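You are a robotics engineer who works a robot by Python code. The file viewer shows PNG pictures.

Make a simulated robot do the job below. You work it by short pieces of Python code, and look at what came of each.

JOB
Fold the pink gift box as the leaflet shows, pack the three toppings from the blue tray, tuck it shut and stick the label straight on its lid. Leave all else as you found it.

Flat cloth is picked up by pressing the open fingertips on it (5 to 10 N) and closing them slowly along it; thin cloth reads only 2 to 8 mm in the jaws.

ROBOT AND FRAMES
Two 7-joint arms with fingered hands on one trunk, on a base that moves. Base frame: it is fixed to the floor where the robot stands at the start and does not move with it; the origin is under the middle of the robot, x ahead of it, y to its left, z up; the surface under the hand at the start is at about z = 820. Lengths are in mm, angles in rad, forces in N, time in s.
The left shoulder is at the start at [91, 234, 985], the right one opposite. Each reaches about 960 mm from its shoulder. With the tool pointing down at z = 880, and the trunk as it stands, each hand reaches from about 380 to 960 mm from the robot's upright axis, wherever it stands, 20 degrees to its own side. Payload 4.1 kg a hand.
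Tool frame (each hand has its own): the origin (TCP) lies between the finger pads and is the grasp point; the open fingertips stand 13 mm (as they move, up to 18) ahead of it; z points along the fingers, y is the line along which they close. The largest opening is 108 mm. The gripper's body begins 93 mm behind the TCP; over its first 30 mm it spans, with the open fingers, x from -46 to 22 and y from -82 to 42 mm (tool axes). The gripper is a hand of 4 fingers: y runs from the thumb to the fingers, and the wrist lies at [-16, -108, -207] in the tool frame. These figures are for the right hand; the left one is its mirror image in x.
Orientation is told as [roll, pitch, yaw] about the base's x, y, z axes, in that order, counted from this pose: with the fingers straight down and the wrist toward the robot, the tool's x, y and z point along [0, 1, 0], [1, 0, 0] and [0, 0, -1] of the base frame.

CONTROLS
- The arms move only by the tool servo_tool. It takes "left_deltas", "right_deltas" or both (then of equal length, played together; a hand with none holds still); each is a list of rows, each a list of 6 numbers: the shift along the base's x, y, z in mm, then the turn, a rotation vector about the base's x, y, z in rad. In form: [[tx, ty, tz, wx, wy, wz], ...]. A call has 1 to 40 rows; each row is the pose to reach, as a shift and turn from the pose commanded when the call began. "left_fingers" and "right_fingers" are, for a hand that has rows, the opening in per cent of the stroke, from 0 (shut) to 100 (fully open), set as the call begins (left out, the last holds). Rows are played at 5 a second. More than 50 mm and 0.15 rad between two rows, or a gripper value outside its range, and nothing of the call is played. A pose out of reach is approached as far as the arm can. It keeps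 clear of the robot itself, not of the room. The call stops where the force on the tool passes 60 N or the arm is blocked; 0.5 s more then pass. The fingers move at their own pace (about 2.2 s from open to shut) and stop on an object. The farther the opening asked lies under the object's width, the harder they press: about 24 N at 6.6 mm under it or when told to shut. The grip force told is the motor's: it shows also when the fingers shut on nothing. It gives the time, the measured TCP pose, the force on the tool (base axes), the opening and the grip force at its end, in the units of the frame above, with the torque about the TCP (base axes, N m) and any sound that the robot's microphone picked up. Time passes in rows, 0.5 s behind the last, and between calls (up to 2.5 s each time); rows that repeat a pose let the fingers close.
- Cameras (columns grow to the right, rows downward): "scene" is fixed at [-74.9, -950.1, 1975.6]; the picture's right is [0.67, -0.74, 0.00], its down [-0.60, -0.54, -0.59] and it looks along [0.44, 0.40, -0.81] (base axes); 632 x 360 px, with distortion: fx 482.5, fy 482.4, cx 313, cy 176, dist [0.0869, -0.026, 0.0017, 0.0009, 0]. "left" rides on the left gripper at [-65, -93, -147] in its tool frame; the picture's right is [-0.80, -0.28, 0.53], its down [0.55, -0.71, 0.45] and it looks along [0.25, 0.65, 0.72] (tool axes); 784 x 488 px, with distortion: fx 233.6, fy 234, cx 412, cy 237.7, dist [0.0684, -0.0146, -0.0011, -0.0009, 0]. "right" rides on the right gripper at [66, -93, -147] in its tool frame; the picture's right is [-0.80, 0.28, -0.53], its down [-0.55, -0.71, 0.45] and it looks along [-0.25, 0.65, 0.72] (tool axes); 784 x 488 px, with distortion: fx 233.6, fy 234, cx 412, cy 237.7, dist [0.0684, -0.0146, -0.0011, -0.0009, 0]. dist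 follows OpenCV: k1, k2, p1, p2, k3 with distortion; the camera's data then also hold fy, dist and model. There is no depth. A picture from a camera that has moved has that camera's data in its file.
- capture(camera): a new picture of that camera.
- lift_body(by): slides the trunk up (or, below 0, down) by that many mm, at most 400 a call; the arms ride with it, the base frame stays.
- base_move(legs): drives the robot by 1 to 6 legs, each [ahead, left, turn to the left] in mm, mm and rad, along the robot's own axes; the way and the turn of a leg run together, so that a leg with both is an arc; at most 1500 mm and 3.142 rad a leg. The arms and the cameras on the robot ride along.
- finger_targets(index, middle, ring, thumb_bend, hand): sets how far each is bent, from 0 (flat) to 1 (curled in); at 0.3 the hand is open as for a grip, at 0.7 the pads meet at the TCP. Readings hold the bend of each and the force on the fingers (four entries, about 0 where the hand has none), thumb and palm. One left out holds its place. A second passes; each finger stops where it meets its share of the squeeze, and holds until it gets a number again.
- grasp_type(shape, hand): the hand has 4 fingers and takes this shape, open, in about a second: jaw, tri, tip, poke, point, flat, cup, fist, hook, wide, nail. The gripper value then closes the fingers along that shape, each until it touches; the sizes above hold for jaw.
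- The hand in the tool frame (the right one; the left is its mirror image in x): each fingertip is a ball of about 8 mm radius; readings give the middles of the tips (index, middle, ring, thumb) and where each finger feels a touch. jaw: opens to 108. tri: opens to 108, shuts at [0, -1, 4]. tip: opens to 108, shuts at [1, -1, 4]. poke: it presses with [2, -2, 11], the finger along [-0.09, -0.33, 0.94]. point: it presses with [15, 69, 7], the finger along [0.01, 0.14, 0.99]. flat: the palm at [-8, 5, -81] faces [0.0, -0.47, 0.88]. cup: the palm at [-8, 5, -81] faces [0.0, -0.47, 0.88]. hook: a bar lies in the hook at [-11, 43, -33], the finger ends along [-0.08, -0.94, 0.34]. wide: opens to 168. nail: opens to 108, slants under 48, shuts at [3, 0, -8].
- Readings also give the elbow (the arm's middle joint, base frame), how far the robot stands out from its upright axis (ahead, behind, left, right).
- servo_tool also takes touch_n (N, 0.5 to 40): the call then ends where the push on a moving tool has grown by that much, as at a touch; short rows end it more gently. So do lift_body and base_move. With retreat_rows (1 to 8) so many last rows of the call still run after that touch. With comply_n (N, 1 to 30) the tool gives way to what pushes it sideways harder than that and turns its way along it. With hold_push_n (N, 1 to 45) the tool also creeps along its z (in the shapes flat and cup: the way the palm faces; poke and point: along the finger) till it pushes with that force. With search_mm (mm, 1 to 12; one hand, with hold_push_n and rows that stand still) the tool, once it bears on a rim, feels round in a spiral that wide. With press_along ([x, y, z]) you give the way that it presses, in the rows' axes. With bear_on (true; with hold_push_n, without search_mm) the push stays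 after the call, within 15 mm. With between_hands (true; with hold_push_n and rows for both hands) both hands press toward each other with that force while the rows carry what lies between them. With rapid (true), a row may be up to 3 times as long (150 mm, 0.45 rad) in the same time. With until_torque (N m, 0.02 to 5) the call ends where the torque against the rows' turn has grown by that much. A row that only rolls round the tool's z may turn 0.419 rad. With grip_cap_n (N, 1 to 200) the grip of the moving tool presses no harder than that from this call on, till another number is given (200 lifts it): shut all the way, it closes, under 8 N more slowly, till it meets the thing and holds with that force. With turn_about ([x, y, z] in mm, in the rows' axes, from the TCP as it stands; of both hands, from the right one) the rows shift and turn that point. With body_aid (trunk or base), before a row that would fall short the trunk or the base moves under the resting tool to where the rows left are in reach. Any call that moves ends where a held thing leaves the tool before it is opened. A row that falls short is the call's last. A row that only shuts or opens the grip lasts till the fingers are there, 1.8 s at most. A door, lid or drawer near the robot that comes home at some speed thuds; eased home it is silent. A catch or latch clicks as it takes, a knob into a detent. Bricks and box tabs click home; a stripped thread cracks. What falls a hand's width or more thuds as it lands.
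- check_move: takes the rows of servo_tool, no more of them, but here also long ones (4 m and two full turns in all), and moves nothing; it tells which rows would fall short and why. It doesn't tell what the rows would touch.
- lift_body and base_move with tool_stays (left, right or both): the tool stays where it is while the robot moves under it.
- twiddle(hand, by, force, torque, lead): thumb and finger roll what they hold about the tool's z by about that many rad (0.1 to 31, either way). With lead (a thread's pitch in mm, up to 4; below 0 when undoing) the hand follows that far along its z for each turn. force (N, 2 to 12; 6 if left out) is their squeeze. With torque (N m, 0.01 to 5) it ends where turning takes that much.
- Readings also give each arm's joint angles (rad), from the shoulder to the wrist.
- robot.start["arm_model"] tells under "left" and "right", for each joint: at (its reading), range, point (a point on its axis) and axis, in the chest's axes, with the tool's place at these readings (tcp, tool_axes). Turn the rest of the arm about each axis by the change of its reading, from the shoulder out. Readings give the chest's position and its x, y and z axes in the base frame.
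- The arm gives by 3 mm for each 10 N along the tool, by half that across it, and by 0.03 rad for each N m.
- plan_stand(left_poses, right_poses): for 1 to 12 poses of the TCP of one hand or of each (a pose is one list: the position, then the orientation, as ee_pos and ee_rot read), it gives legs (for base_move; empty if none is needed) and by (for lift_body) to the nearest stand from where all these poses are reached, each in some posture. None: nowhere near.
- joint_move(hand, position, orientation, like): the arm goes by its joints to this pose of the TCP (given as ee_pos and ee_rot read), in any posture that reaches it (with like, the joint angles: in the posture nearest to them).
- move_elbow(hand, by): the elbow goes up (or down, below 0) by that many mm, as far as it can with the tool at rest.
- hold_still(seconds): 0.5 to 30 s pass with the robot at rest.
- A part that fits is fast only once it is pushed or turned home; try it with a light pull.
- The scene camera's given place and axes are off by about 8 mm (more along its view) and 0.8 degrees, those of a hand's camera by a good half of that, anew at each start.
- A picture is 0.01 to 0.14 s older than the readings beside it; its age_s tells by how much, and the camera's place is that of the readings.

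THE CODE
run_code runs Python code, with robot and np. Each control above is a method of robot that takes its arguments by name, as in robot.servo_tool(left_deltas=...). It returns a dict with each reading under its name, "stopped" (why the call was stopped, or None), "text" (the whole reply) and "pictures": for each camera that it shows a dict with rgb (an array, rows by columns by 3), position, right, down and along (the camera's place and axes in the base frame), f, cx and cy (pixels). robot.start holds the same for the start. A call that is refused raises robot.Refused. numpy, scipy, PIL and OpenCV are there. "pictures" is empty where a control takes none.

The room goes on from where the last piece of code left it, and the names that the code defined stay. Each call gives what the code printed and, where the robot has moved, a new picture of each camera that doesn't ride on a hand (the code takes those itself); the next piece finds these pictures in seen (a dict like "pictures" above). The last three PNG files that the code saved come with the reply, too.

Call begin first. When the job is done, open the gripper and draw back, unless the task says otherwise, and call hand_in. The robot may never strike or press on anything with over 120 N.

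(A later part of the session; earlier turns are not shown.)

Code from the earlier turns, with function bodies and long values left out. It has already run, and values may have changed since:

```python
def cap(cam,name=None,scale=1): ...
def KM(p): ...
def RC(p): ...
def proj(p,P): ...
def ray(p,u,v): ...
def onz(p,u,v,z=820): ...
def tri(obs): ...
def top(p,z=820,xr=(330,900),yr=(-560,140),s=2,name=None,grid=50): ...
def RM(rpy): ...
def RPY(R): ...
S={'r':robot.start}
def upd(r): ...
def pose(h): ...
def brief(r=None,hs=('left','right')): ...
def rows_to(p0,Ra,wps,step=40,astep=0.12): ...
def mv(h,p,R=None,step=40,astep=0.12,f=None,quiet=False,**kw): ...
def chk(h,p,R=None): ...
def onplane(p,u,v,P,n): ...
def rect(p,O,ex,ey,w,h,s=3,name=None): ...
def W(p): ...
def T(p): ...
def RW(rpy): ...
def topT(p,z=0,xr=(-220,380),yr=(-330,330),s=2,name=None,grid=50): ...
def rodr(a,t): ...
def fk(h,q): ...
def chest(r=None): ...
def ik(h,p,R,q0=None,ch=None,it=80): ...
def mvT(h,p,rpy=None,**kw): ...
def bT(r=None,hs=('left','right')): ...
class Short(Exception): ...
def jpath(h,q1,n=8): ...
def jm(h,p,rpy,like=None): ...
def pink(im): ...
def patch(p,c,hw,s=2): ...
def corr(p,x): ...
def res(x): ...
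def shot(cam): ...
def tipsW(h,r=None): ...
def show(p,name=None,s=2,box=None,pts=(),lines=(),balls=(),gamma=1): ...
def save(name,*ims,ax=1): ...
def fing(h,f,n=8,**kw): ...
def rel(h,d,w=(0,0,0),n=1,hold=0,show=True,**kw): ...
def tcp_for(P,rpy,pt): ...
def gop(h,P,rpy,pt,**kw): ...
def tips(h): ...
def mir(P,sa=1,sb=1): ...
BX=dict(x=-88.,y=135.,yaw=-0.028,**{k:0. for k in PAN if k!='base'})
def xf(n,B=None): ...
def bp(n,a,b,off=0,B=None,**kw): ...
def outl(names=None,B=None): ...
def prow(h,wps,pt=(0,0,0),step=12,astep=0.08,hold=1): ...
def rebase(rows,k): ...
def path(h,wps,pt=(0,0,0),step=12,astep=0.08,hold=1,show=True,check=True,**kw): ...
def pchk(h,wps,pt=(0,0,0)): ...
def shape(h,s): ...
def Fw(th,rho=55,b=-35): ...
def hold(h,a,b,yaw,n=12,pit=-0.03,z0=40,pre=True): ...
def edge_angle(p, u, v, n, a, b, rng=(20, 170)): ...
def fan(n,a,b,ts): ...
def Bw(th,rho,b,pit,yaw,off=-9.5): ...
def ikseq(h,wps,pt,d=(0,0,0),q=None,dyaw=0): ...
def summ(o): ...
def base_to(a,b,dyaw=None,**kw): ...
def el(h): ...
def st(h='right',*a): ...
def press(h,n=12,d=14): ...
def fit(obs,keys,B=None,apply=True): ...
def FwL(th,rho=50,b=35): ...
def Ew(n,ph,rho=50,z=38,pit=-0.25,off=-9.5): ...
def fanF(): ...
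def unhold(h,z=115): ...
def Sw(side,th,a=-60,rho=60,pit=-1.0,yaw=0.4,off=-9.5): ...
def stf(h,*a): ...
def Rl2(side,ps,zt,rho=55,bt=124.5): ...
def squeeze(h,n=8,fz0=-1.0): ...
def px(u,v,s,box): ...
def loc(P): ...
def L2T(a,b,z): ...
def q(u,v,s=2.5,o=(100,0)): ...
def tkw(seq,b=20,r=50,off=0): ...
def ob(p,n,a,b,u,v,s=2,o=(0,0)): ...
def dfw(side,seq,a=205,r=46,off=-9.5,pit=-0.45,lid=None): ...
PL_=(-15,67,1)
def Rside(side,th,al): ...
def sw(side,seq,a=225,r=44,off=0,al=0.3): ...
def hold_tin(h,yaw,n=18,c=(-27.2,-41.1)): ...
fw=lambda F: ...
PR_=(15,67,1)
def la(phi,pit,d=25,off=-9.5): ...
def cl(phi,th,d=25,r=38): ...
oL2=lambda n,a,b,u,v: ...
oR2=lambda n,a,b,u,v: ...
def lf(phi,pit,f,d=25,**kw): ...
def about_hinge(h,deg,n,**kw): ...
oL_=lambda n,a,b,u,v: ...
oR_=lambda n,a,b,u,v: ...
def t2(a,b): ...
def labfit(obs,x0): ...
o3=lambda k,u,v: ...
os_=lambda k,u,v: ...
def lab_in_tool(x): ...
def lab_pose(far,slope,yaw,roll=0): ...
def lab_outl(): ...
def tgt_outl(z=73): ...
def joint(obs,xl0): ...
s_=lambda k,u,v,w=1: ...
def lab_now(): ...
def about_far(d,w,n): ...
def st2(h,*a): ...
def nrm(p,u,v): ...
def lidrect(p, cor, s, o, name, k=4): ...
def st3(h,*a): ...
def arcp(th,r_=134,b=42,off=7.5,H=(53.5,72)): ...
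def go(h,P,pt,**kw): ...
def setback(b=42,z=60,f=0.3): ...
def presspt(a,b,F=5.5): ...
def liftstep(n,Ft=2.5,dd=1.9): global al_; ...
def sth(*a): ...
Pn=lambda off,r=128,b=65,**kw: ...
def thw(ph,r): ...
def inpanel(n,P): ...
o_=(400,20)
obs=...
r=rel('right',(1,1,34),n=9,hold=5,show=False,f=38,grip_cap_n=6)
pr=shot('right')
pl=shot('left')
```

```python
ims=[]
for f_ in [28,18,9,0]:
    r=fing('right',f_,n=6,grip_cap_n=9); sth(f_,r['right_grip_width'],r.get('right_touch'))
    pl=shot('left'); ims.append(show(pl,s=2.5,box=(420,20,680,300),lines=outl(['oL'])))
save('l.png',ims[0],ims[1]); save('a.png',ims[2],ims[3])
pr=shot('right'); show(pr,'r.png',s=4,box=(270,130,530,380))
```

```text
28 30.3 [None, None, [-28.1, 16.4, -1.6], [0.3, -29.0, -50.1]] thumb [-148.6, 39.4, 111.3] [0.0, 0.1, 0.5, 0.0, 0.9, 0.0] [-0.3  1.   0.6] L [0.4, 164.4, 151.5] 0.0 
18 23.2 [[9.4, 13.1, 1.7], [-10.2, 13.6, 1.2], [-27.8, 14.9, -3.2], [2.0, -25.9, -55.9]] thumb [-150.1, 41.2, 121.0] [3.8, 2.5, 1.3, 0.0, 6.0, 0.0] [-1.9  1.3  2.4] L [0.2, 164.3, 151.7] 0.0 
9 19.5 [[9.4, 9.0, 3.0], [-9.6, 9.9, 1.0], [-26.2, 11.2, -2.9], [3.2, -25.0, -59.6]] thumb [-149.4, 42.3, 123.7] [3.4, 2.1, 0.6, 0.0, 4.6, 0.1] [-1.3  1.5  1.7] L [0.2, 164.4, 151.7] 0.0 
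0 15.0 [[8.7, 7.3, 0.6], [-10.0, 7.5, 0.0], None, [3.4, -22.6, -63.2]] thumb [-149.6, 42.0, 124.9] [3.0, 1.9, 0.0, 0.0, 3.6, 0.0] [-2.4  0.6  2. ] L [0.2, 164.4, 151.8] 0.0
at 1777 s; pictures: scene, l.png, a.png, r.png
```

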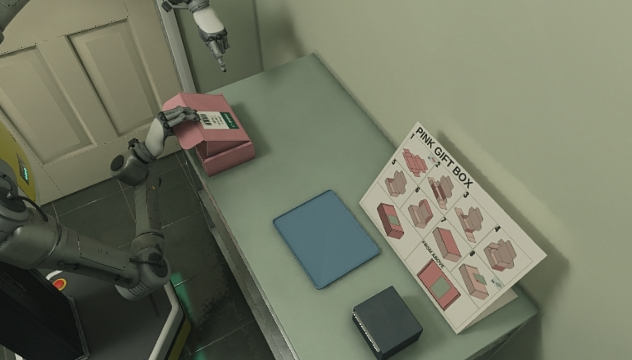

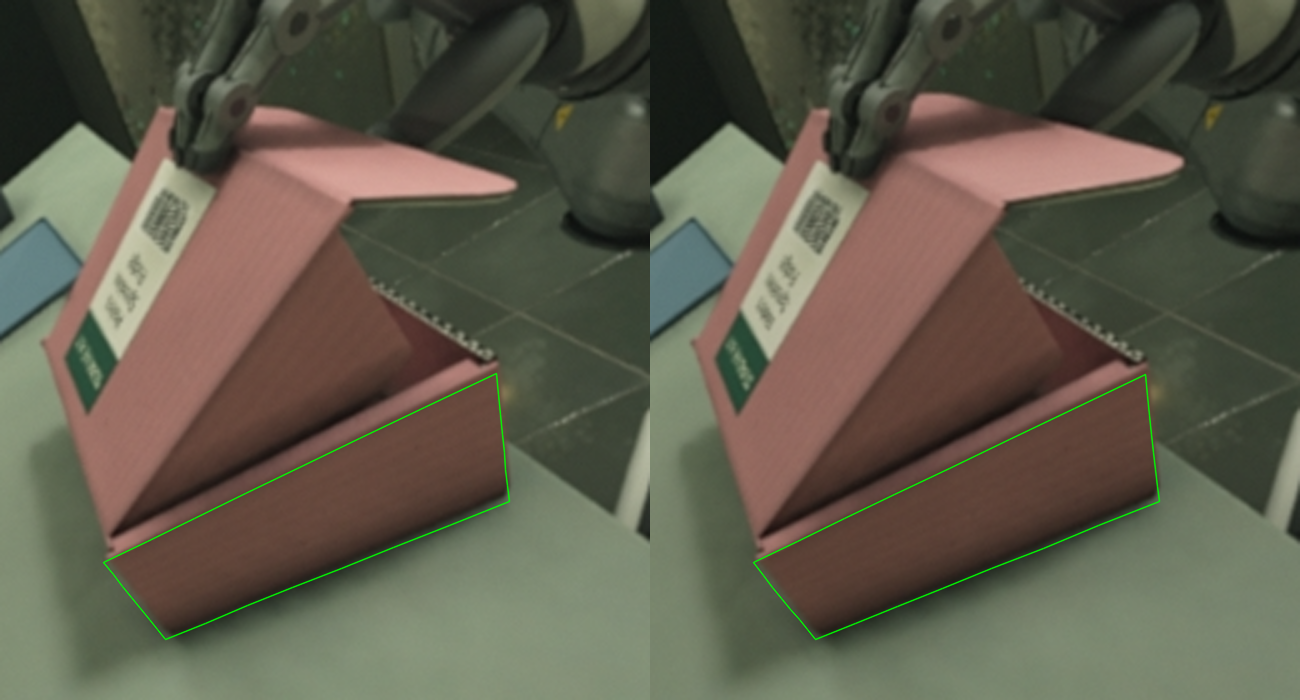

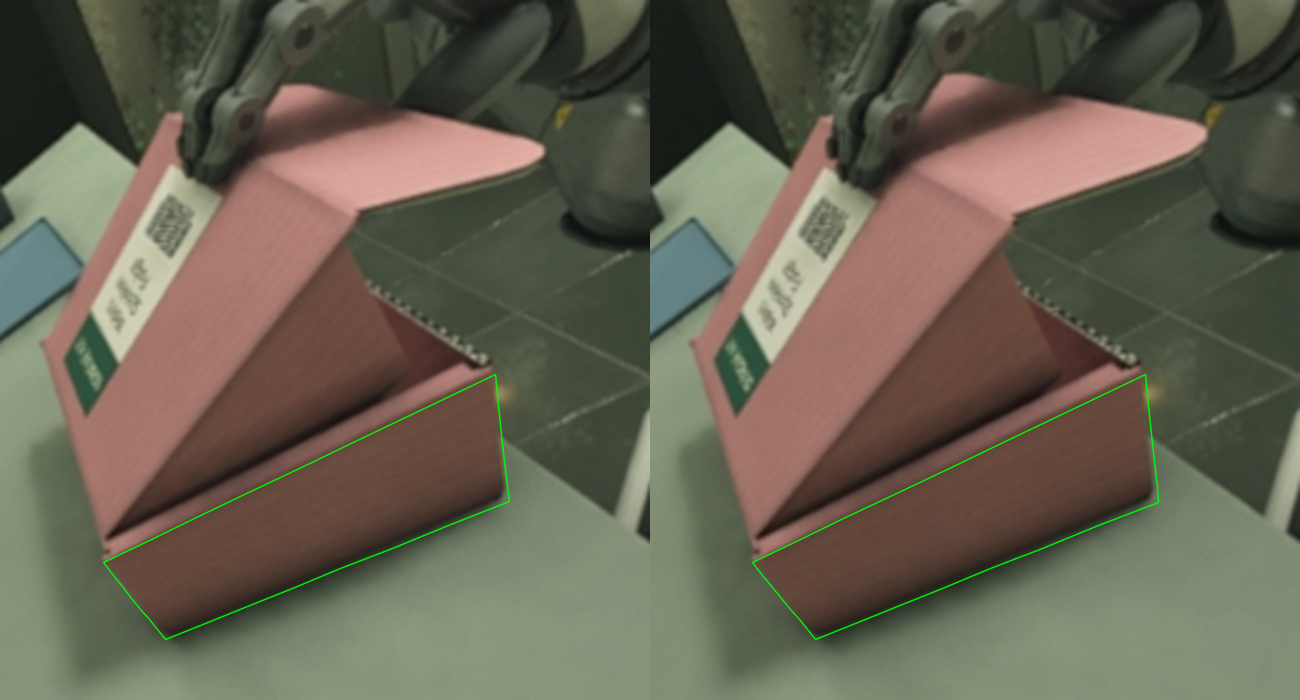

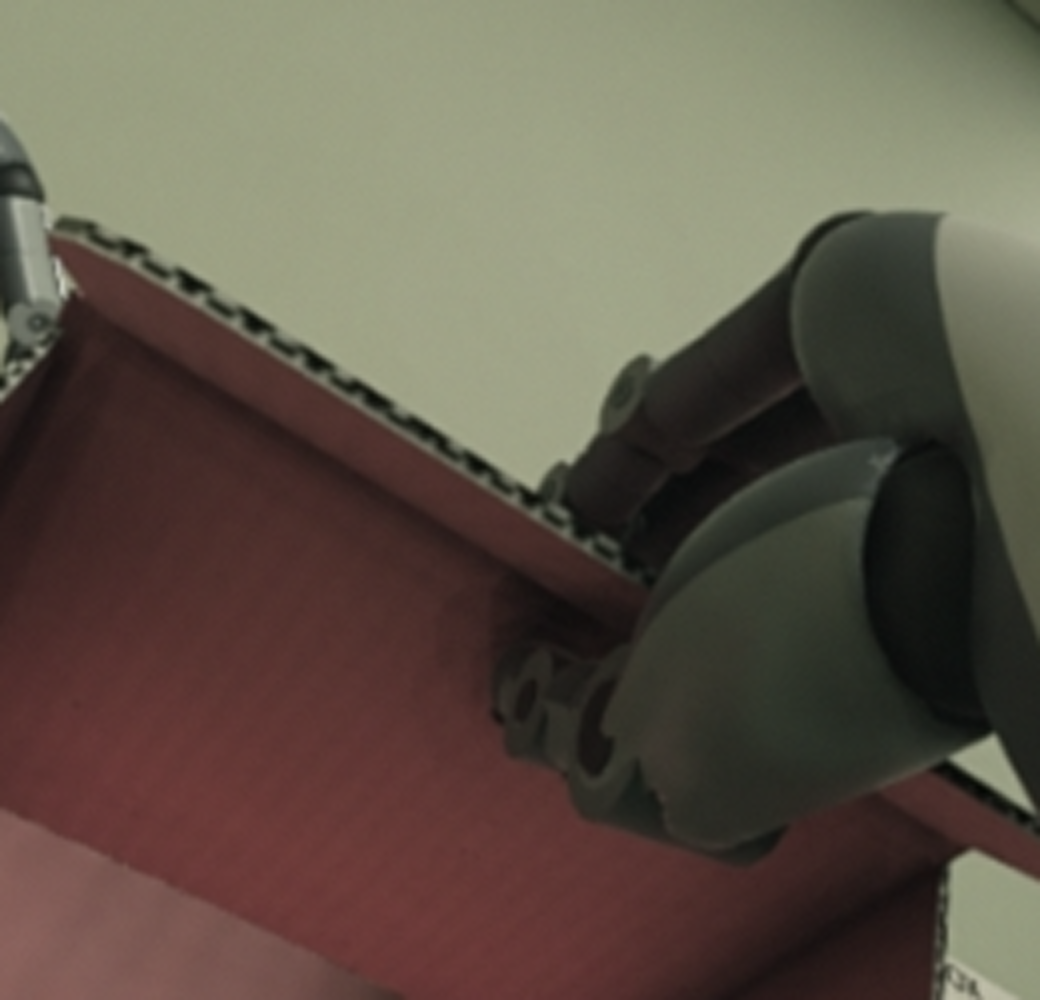

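```python
PT_=np.array([0,15.,4])
P_,R_=pose('right'); Pc=T(P_+R_@PT_); print(Pc)
ims=[]
for p_ in [-1.32,-1.22,-1.12,-1.02,-0.92,-0.82]:
    try: path('right',[(Pc,[0,p_,0])],pt=PT_,step=4,astep=0.035,hold=2,show=False)
    except Short as e: print('Short',e);break
    r=S['r'];sth(p_,r['right_grip_width'],r.get('right_touch'))
    if r['right_finger forces'][4]>10: break
pl=shot('left'); show(pl,'l.png',s=4,box=(400,0,720,330),lines=outl(['oL']))
pr=shot('right'); show(pr,'r.png',s=2)
```

```text
[-142.72   41.34  148.55]
-1.32 9.0 [[8.0, 3.5, 3.0], [-8.7, 3.6, 2.4], [-26.8, 5.0, -1.9], [5.0, -21.1, -65.6]] thumb [-148.8, 42.9, 129.0] [3.0, 2.0, 0.2, 0.1, 5.0, 0.0] [-1.2  1.2  1.3] L [0.3, 164.5, 151.7] 0.0 
-1.22 7.6 [[9.1, 3.8, 3.0], [-10.6, 2.6, 3.3], [-26.9, 3.9, -1.5], [5.6, -21.4, -65.3]] thumb [-152.5, 43.0, 128.4] [3.2, 2.1, 0.5, 0.0, 5.6, 0.1] [ 0.7 -0.3  0.2] L [0.4, 164.4, 151.7] 0.0 
-1.12 7.0 [[8.4, 3.6, 2.9], [-9.9, 3.2, 2.9], [-27.0, 2.9, 0.3], [0.9, -0.2, 2.3]] thumb [-152.8, 42.8, 131.0] [3.4, 1.8, 0.4, 0.0, 5.9, 0.0] [ 0.2 -0.4  0.5] L [0.4, 164.2, 151.6] 0.0 
-1.02 6.0 [[8.9, 3.9, 3.4], [-9.2, 2.6, 4.2], [-27.5, 2.8, 0.4], [1.0, 0.3, 0.8]] thumb [-155.9, 42.8, 131.8] [3.2, 2.2, 0.4, 0.0, 6.0, 0.1] [ 0.3 -0.2  0.5] L [0.4, 164.4, 151.6] 0.0 
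-0.92 5.0 [[8.4, 2.7, 4.7], [-8.9, 3.4, 5.2], [-27.3, 1.5, 1.0], [0.8, 0.7, 1.6]] thumb [-158.0, 42.2, 130.9] [2.9, 2.6, 0.3, 0.1, 5.9, 0.1] [ 0.3 -1.5  1.2] L [0.4, 164.1, 151.7] 0.1 
-0.82 4.0 [[8.2, 2.9, 5.0], [-9.1, 3.2, 5.1], None, [0.8, -1.3, 0.6]] thumb [-157.2, 44.3, 133.6] [3.9, 2.9, 0.1, 0.1, 6.9, 0.0] [ 0.3 -1.   1.8] L [0.4, 164.2, 151.7] 0.0
at 1787 s; pictures: scene, l.png, r.png
```

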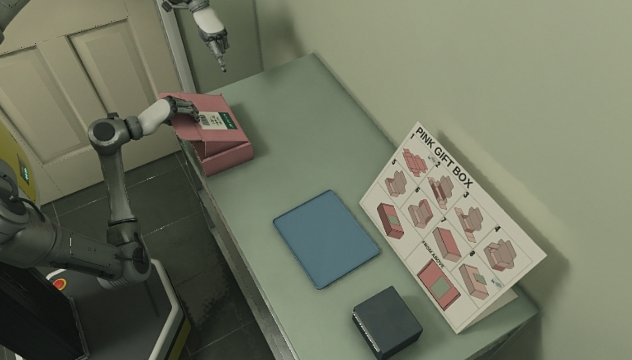

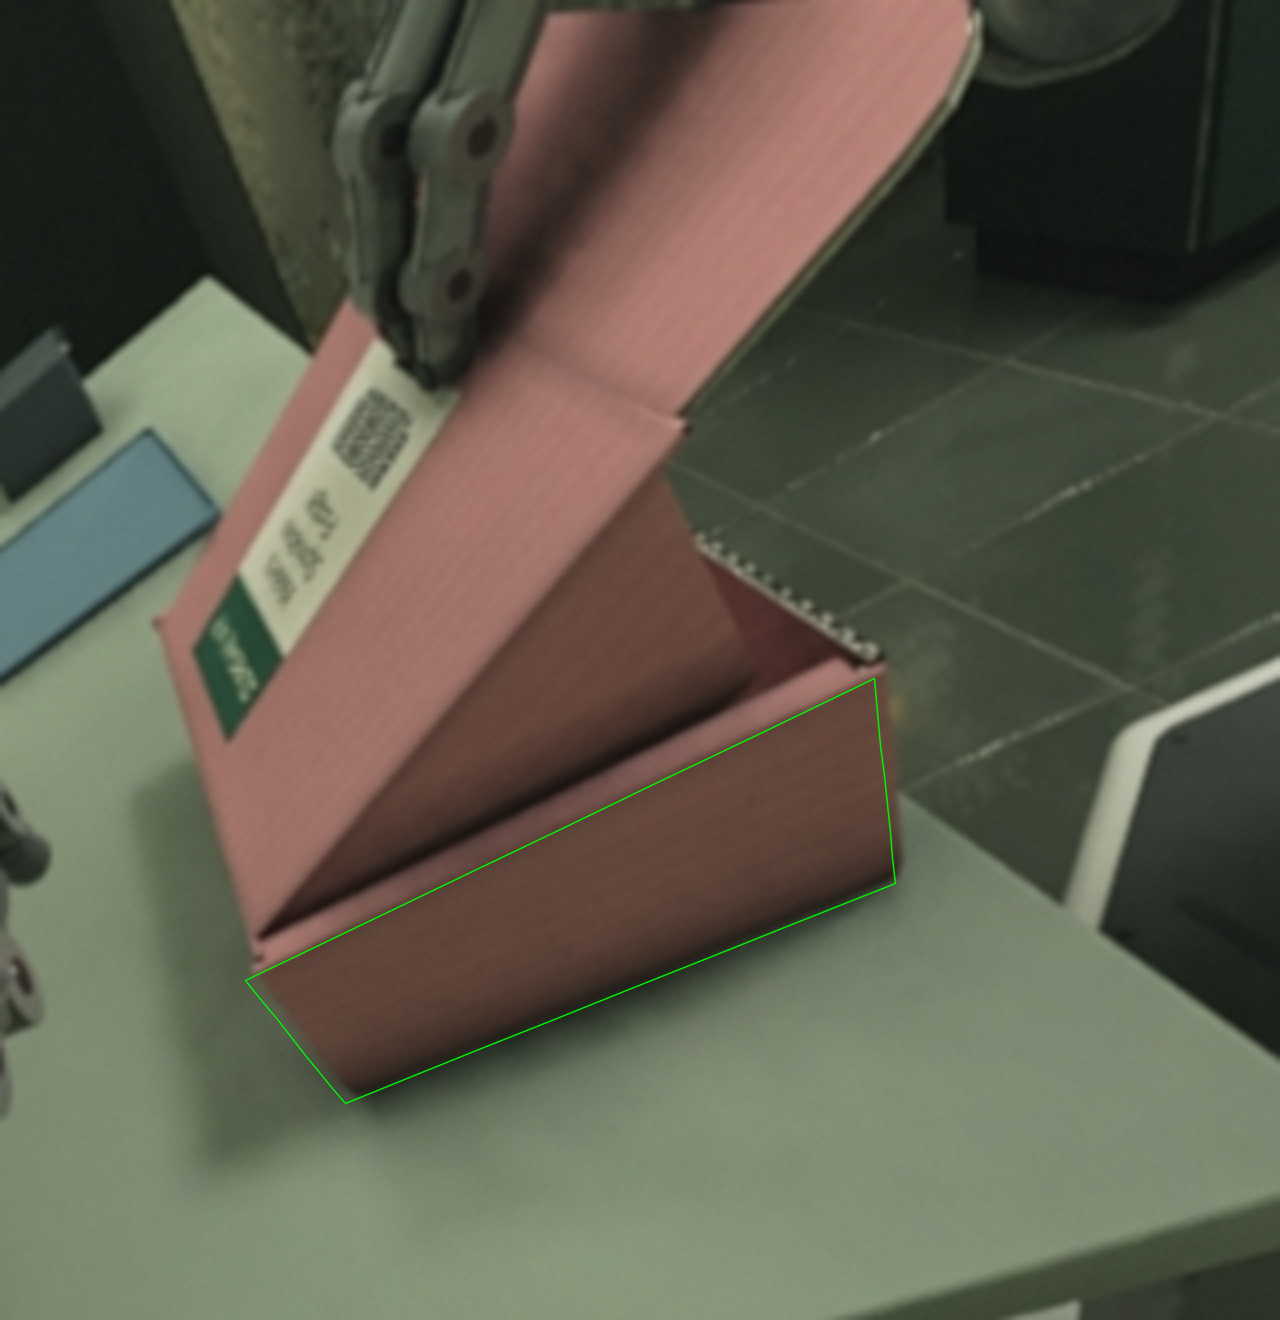

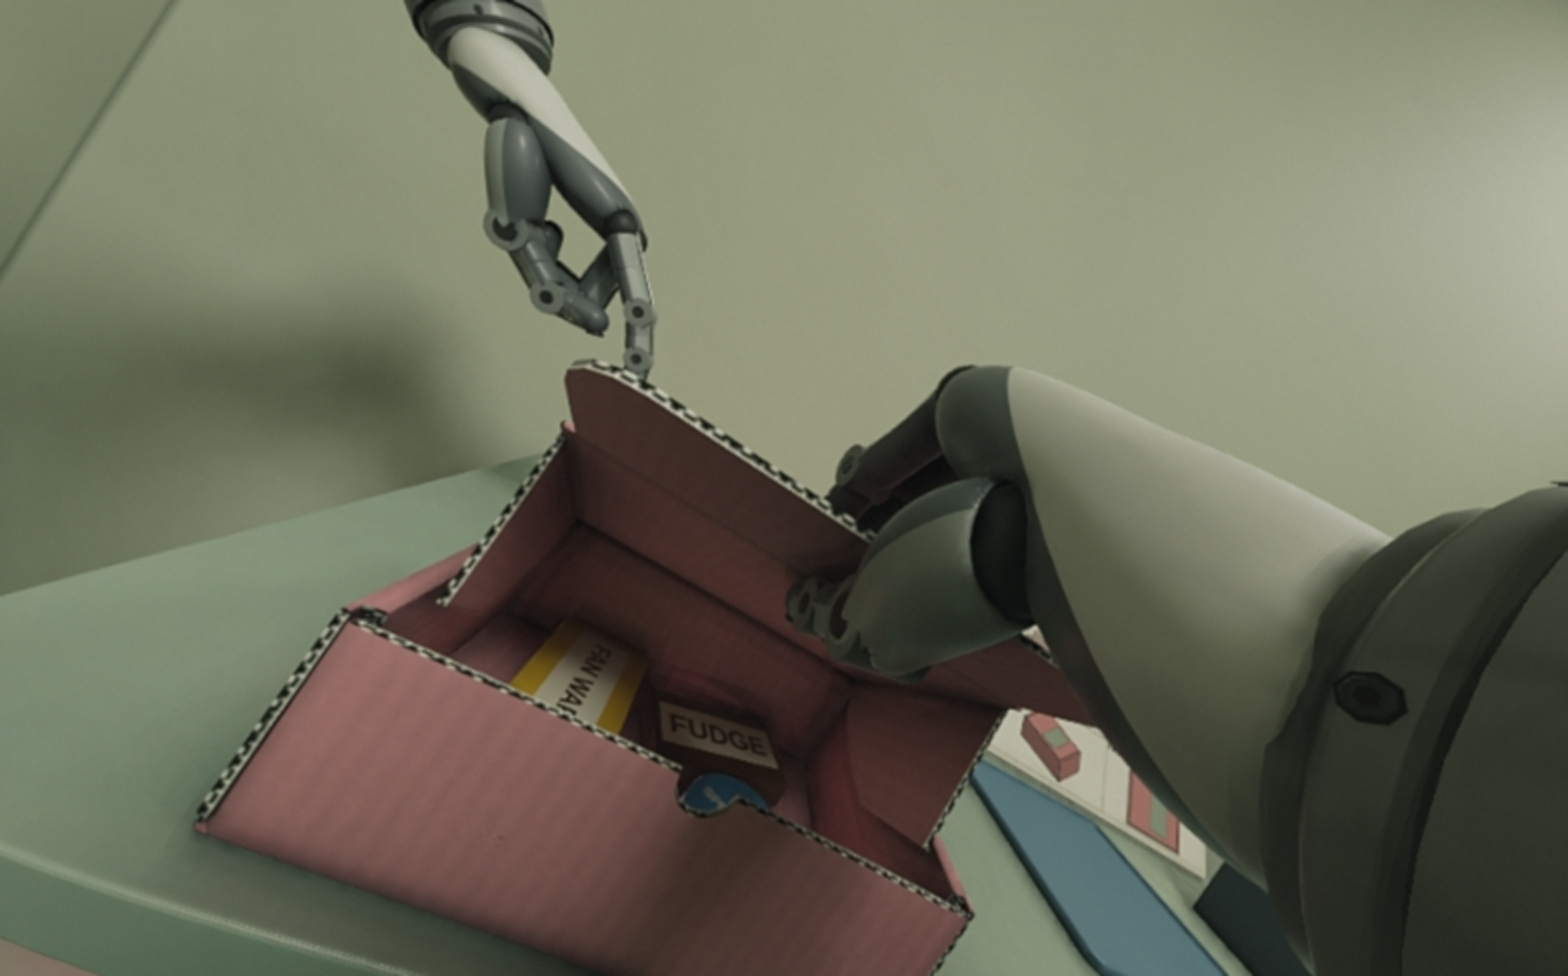

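```python
path('left',[((60,165,150),None)],pt=PL_,show=False)
for i in range(4):
    r=rel('right',(21,-0.5,0),w=(0,0,0.006),n=8,hold=1,show=False); sth(r['right_grip_width'])
    if r['stopped']: break
pl=shot('left'); show(pl,'l.png',s=4,box=(380,0,700,330))
```

```text
3.0 thumb [-138.0, 41.9, 134.7] [4.6, 2.6, 0.0, 0.0, 7.0, 0.0] [-0.8  1.   1.5] L [61.3, 165.2, 151.8] 0.0 
3.2 thumb [-118.9, 42.5, 134.6] [4.2, 2.6, 0.0, 0.1, 6.2, 0.0] [-1.2  1.1 -0.1] L [61.3, 165.1, 151.9] 0.1 
3.9 thumb [-97.5, 41.6, 134.3] [4.1, 2.7, 0.1, 0.0, 6.6, 0.0] [-0.9  0.5  0.1] L [61.3, 165.1, 151.8] 0.0 
4.8 thumb [-75.1, 41.0, 134.9] [4.0, 2.5, 0.2, 0.0, 6.6, 0.1] [-1.1  0.5  1.8] L [61.4, 165.2, 151.9] 0.1
at 1798 s; pictures: scene, l.png
```

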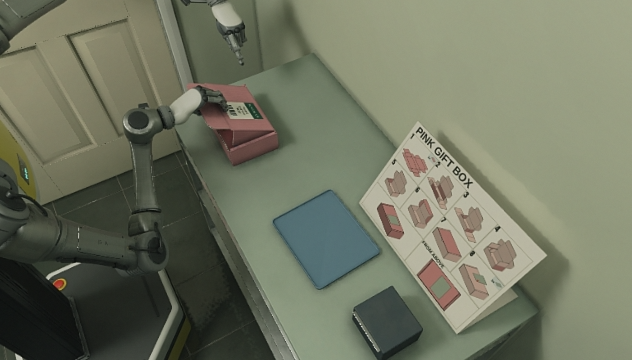

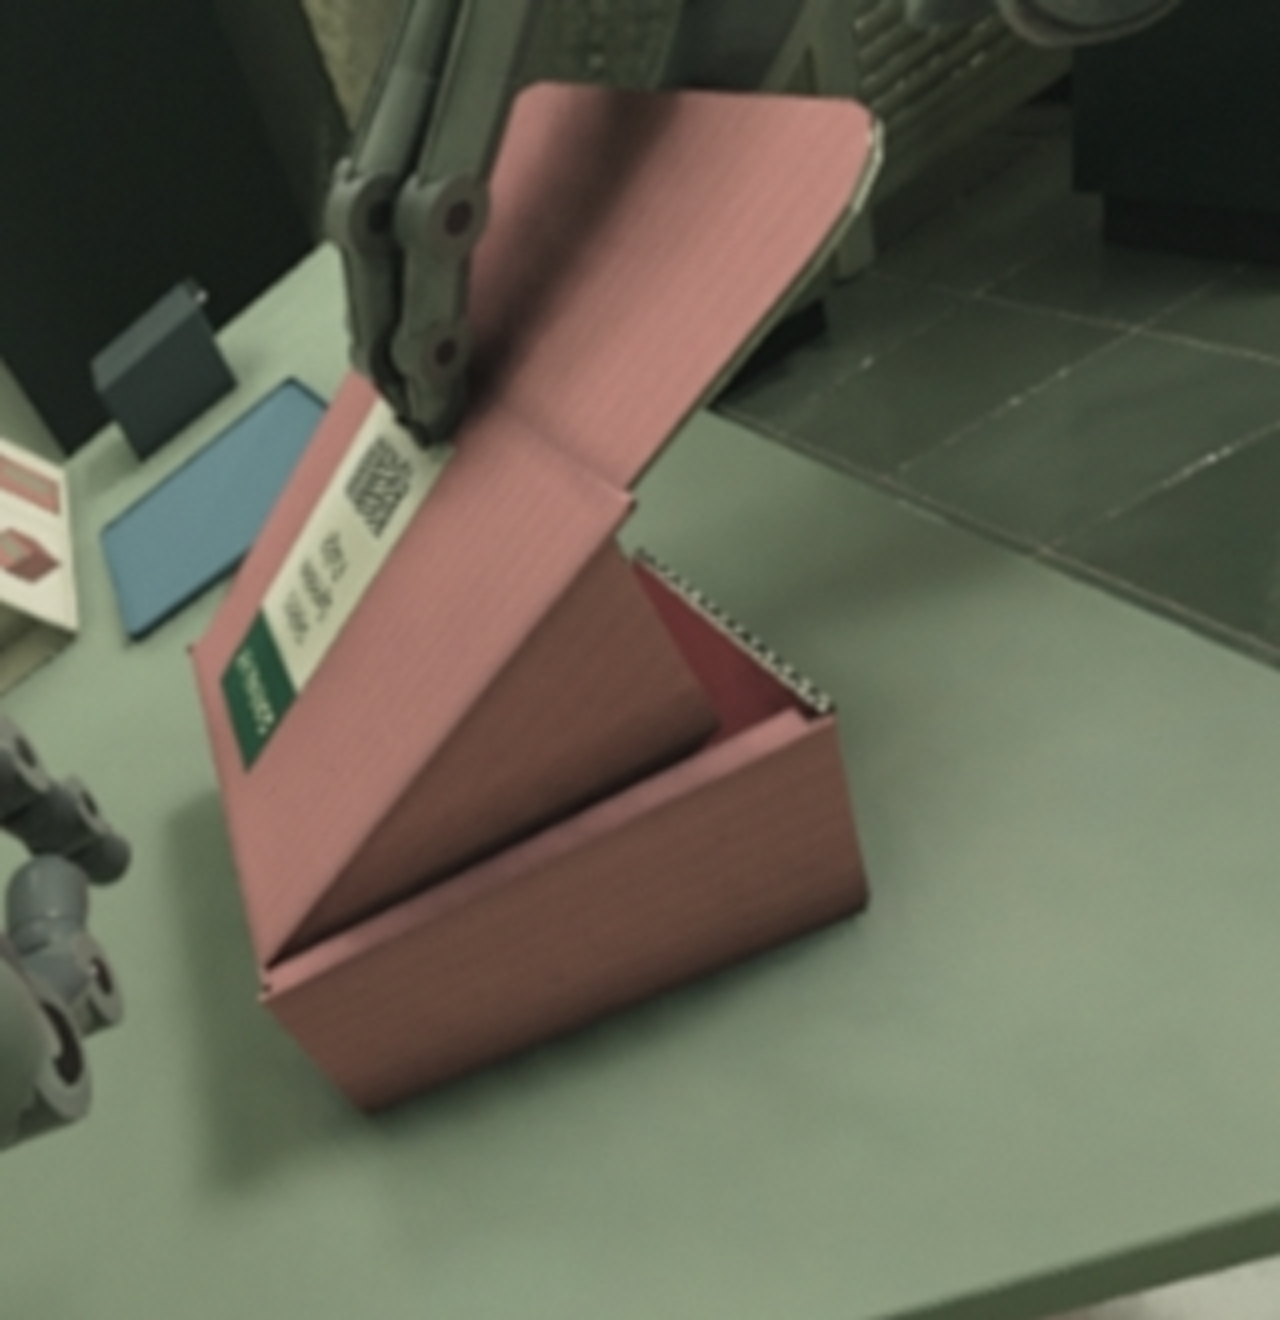

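```python
P_,R_=pose('right'); Pc=T(P_+R_@PT_); print(Pc)
for p_ in [-1.0,-1.2,-1.4]:
    try: path('right',[(Pc,[0,p_,0.02])],pt=PT_,step=4,astep=0.04,hold=2,show=False)
    except Short as e: print('Short',e);break
    r=S['r'];sth(p_,r['right_grip_width'],r.get('right_touch'))
for f_ in [15,30,48]:
    r=fing('right',f_,n=5); sth(f_,r['right_grip_width'],r.get('right_touch'))
pl=shot('left'); show(pl,'l.png',s=4,box=(380,0,700,330))
pr=shot('right'); show(pr,'r.png',s=4,box=(270,130,530,380))
```

```text
[-57.89  40.27 149.94]
-1.0 3.4 [[9.4, 2.5, 4.1], [-8.5, 1.9, 4.0], None, [1.1, -1.2, 2.1]] thumb [-72.0, 41.6, 130.4] [3.6, 2.0, 0.0, 0.1, 5.7, 0.1] [-0.6  0.4  0.4] L [61.4, 165.3, 151.8] 0.0 
-1.2 3.6 [[8.8, 2.9, 3.1], [-8.6, 1.4, 2.4], [-26.9, 2.4, -2.0], [0.9, -1.2, 2.7]] thumb [-68.3, 40.7, 131.3] [3.5, 1.6, 1.0, 0.0, 6.3, 0.1] [ 0.2  0.4 -0.9] L [61.5, 165.3, 151.6] 0.0 
-1.4 3.8 [[9.1, 3.2, 1.6], [-8.3, 2.8, 2.3], [-27.2, 2.5, -1.7], [0.5, -0.5, 3.9]] thumb [-63.4, 41.1, 130.2] [3.5, 1.7, 1.6, 0.0, 7.1, 0.0] [-0.4 -0.2  0.7] L [61.6, 165.2, 151.7] 0.1 
15 16.7 None thumb [-64.7, 40.2, 120.7] [0.0, 0.0, 0.0, 0.1, 0.1, 0.0] [ 0.1 -0.4  0.6] L [61.5, 165.2, 151.7] 0.1 
30 32.2 None thumb [-65.5, 38.2, 112.0] [0.0, 0.0, 0.0, 0.1, 0.0, 0.0] [-0.4  0.8  0. ] L [61.5, 165.2, 151.7] 0.1 
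48 49.7 None thumb [-66.0, 37.6, 103.2] [0.1, 0.0, 0.0, 0.0, 0.0, 0.1] [ 0.4  0.2 -0.4] L [61.5, 165.2, 151.7] 0.0
at 1809 s; pictures: scene, l.png, r.png
```

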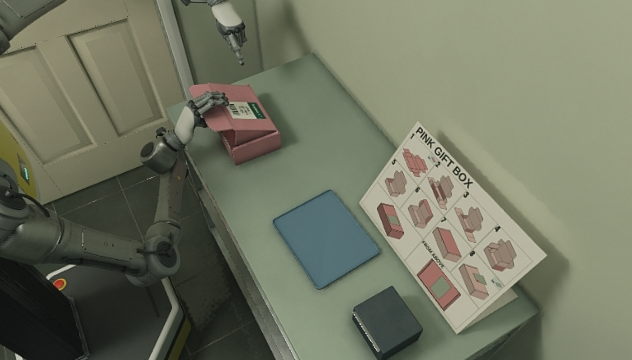

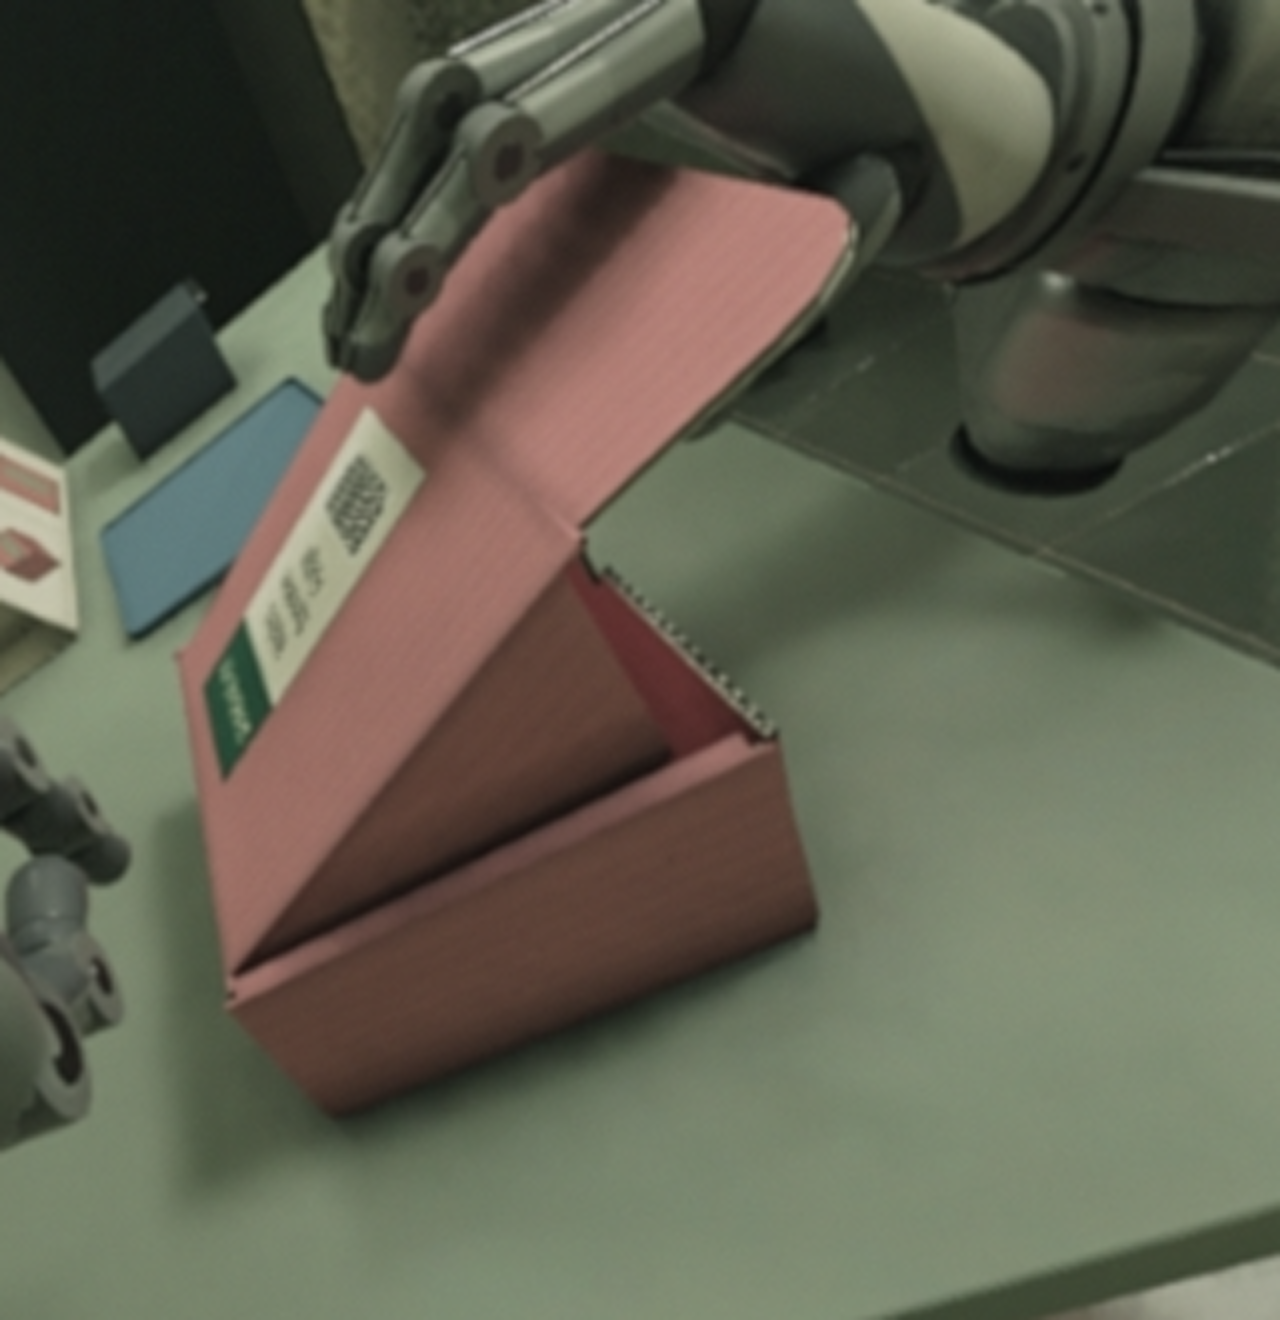

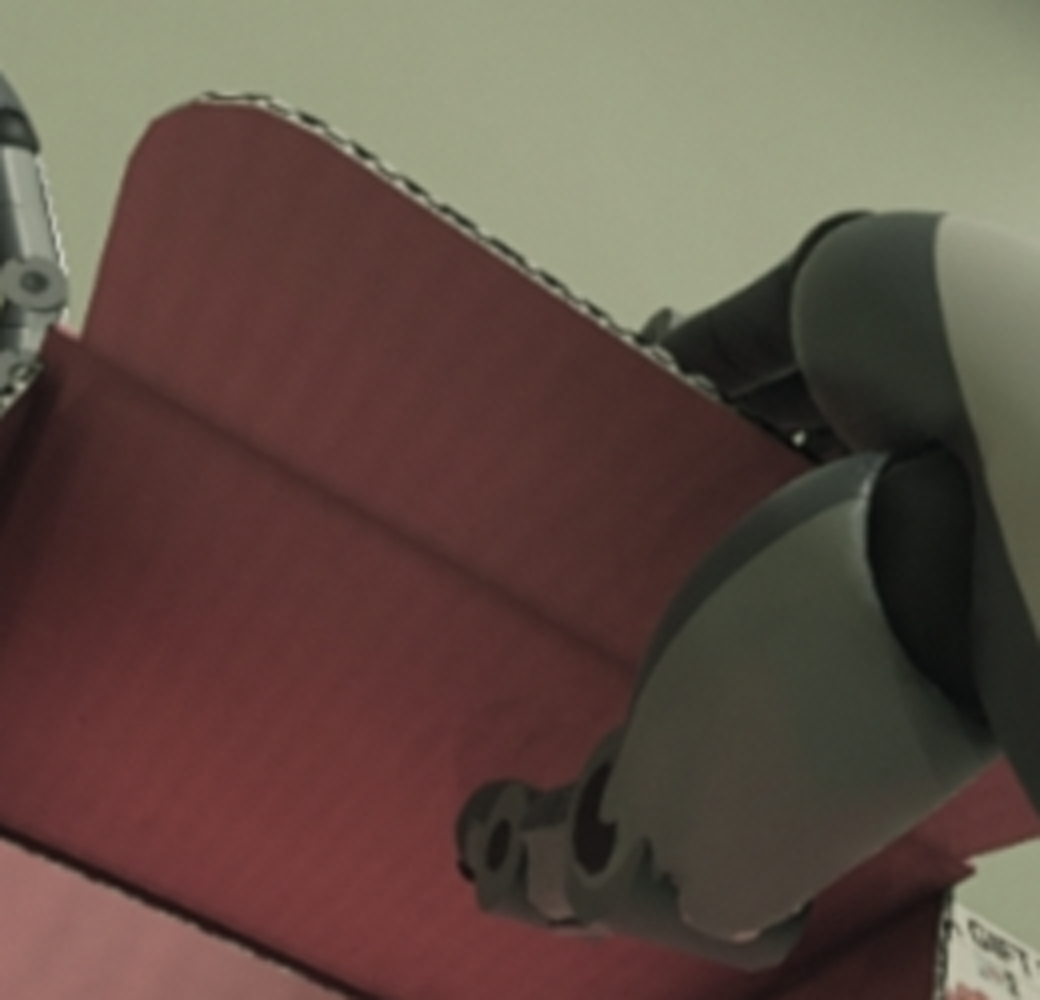

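```python
r=rel('right',(-40,0,18),n=6,hold=0,show=False,f=60); sth()
r=rel('right',(-70,0,12),n=7,hold=1,show=False,grip_cap_n=200); sth()
shape('right','point')
path('right',[((-170,30,215),[0,-0.8,0.2])],pt=PR_,step=14,astep=0.08)
pl=shot('left'); show(pl,'l.png',s=4,box=(380,0,700,330))
pr=shot('right'); show(pr,'r.png',s=2)
```

```text
thumb [-107.5, 34.4, 115.1] [0.0, 0.0, 0.0, 0.0, 0.0, 0.0] [ 0.5 -0.8  0.6] L [61.3, 165.2, 152.0] 0.0 
thumb [-178.1, 35.9, 127.9] [0.1, 0.1, 0.0, 0.0, 0.1, 0.0] [-0.7  0.1 -0.5] L [61.5, 165.3, 151.7] 0.0 
t 1817.2 right [-214.1    5.6  168.2] [0.003, -0.802, 0.202] F [-0.3  0.3  0.3] w 103.6 gf 0.0 ff [0.0, 0.0, 0.0, 0.1, 0.0, 0.0]
at 1817 s; pictures: scene, l.png, r.png
```

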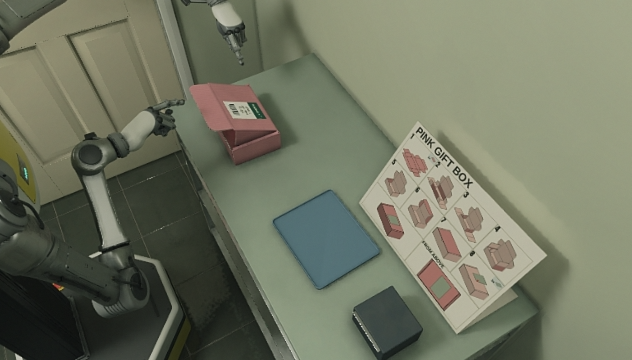

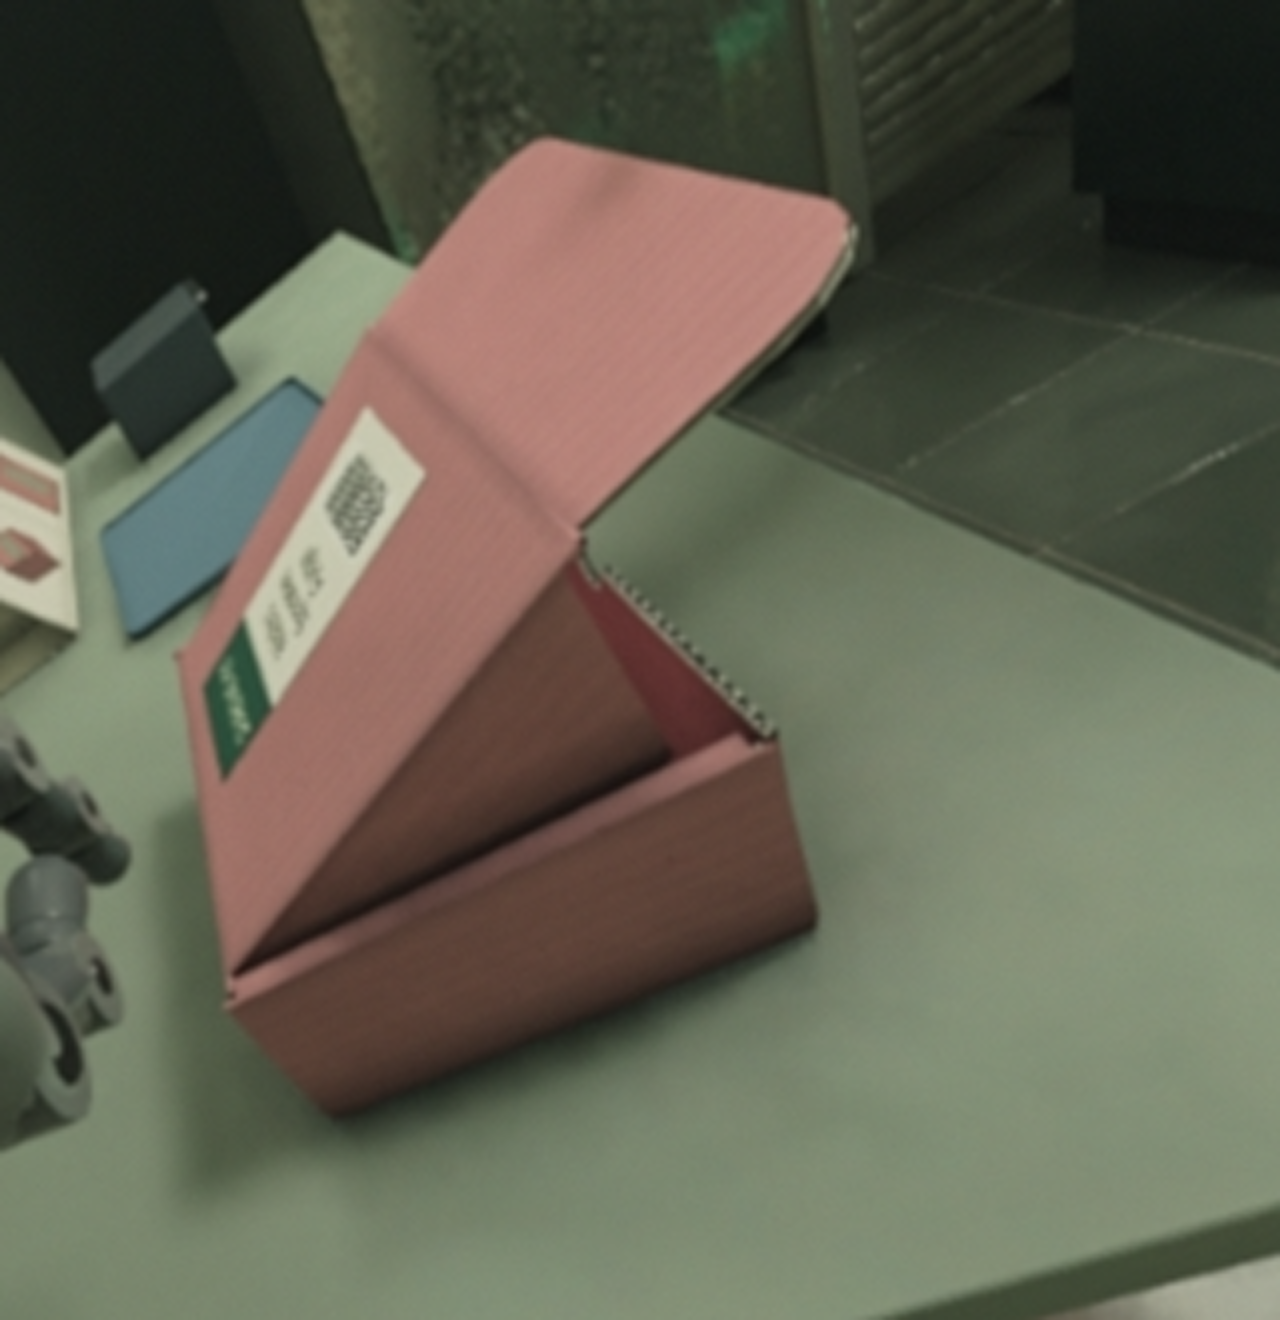

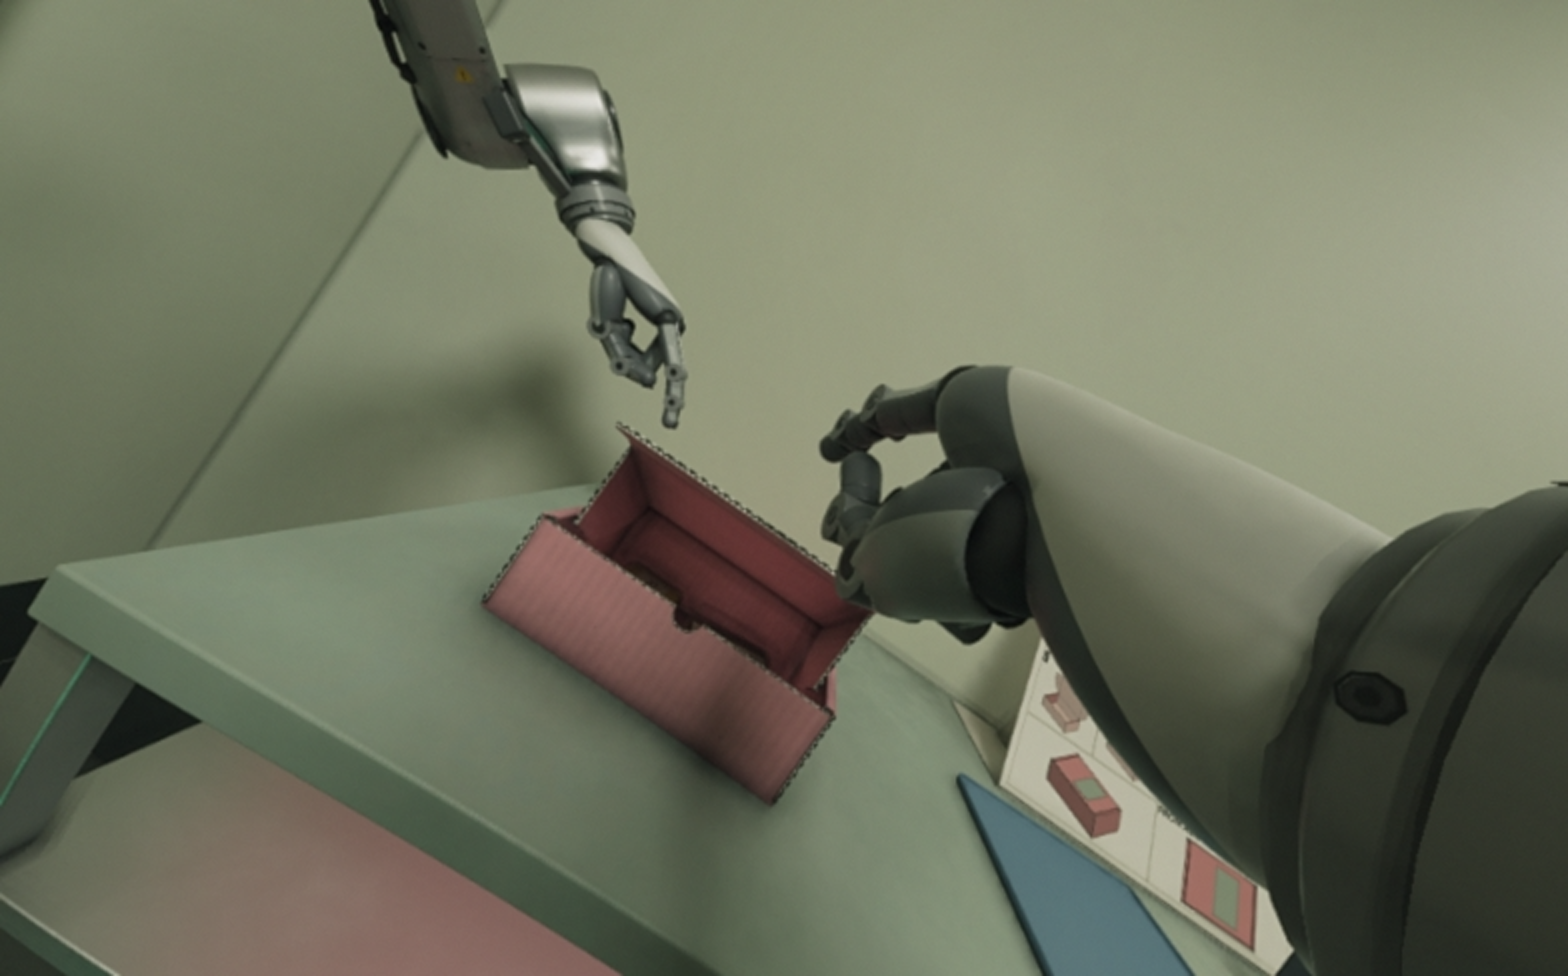

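```python
o_=(380,0)
obs=[ob(pl,'lid',288.5,104,579,537,4,o_),ob(pl,'lid',288.5,-104,371,329,4,o_),ob(pl,'oL',-75,186,776,744,4,o_),ob(pl,'oL',-75,115,816,922,4,o_),ob(pl,'oL',75,186,230,1006,4,o_),ob(pl,'oL',75,115,337,1115,4,o_),ob(pl,'tuck',349,94,853,232,4,o_),ob(pl,'tuck',349,-94,528,146,4,o_),ob(pl,'oR',75,-186,179,657,4,o_)]
BX.update(x=-12,y=45,lid=61,tuck=10)
fit(obs,['x','y','yaw','lid','tuck'])
print('edge',bp('tuck',354,0),'crease',bp('tuck',288.5,0),'hinge',bp('B',144.5,0),'front',bp('F',-145.5,0))
show(pr,'r.png',s=4,box=(220,180,480,420),lines=outl(['F','tuck','lid']))
Hb=bp('B',144.5,0)
path('left',[((Hb[0]+28,Hb[1]+3,135),[0,-0.2,-1.45]),((Hb[0]+20,Hb[1]+3,62),None)],pt=PL_,step=12,show=False)
for i in range(16):
    r=rel('left',(-1,0,0),n=1,hold=1,show=False)
    if r['left_finger forces'][0]>0.25: break
st3('left')
pl=shot('left'); show(pl,'l.png',s=3,box=(400,0,784,370),lines=outl(['oL','F','tuck','lid']))
```

```text
{'x': -14.111, 'y': 41.179, 'yaw': -0.057, 'lid': 61.752, 'tuck': 10.13} res [-0.3  1.6 -0.  -0.9  0.2 -0.8  2.  -0.2 -0.4 -1.  -0.9  0.   0.6  0.9 -2.1 -0.4 -0.6 -1.5]
edge [-129.03   47.72  160.52] crease [-66.88  44.18 140.15] hinge [59.77 36.98 72.  ] front [-87.99  45.38  73.  ]
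tip [68.7, 40.6, 62.1] f 0.4 [ 1.2 -0.   1. ]
at 1829 s; pictures: scene, r.png, l.png
```

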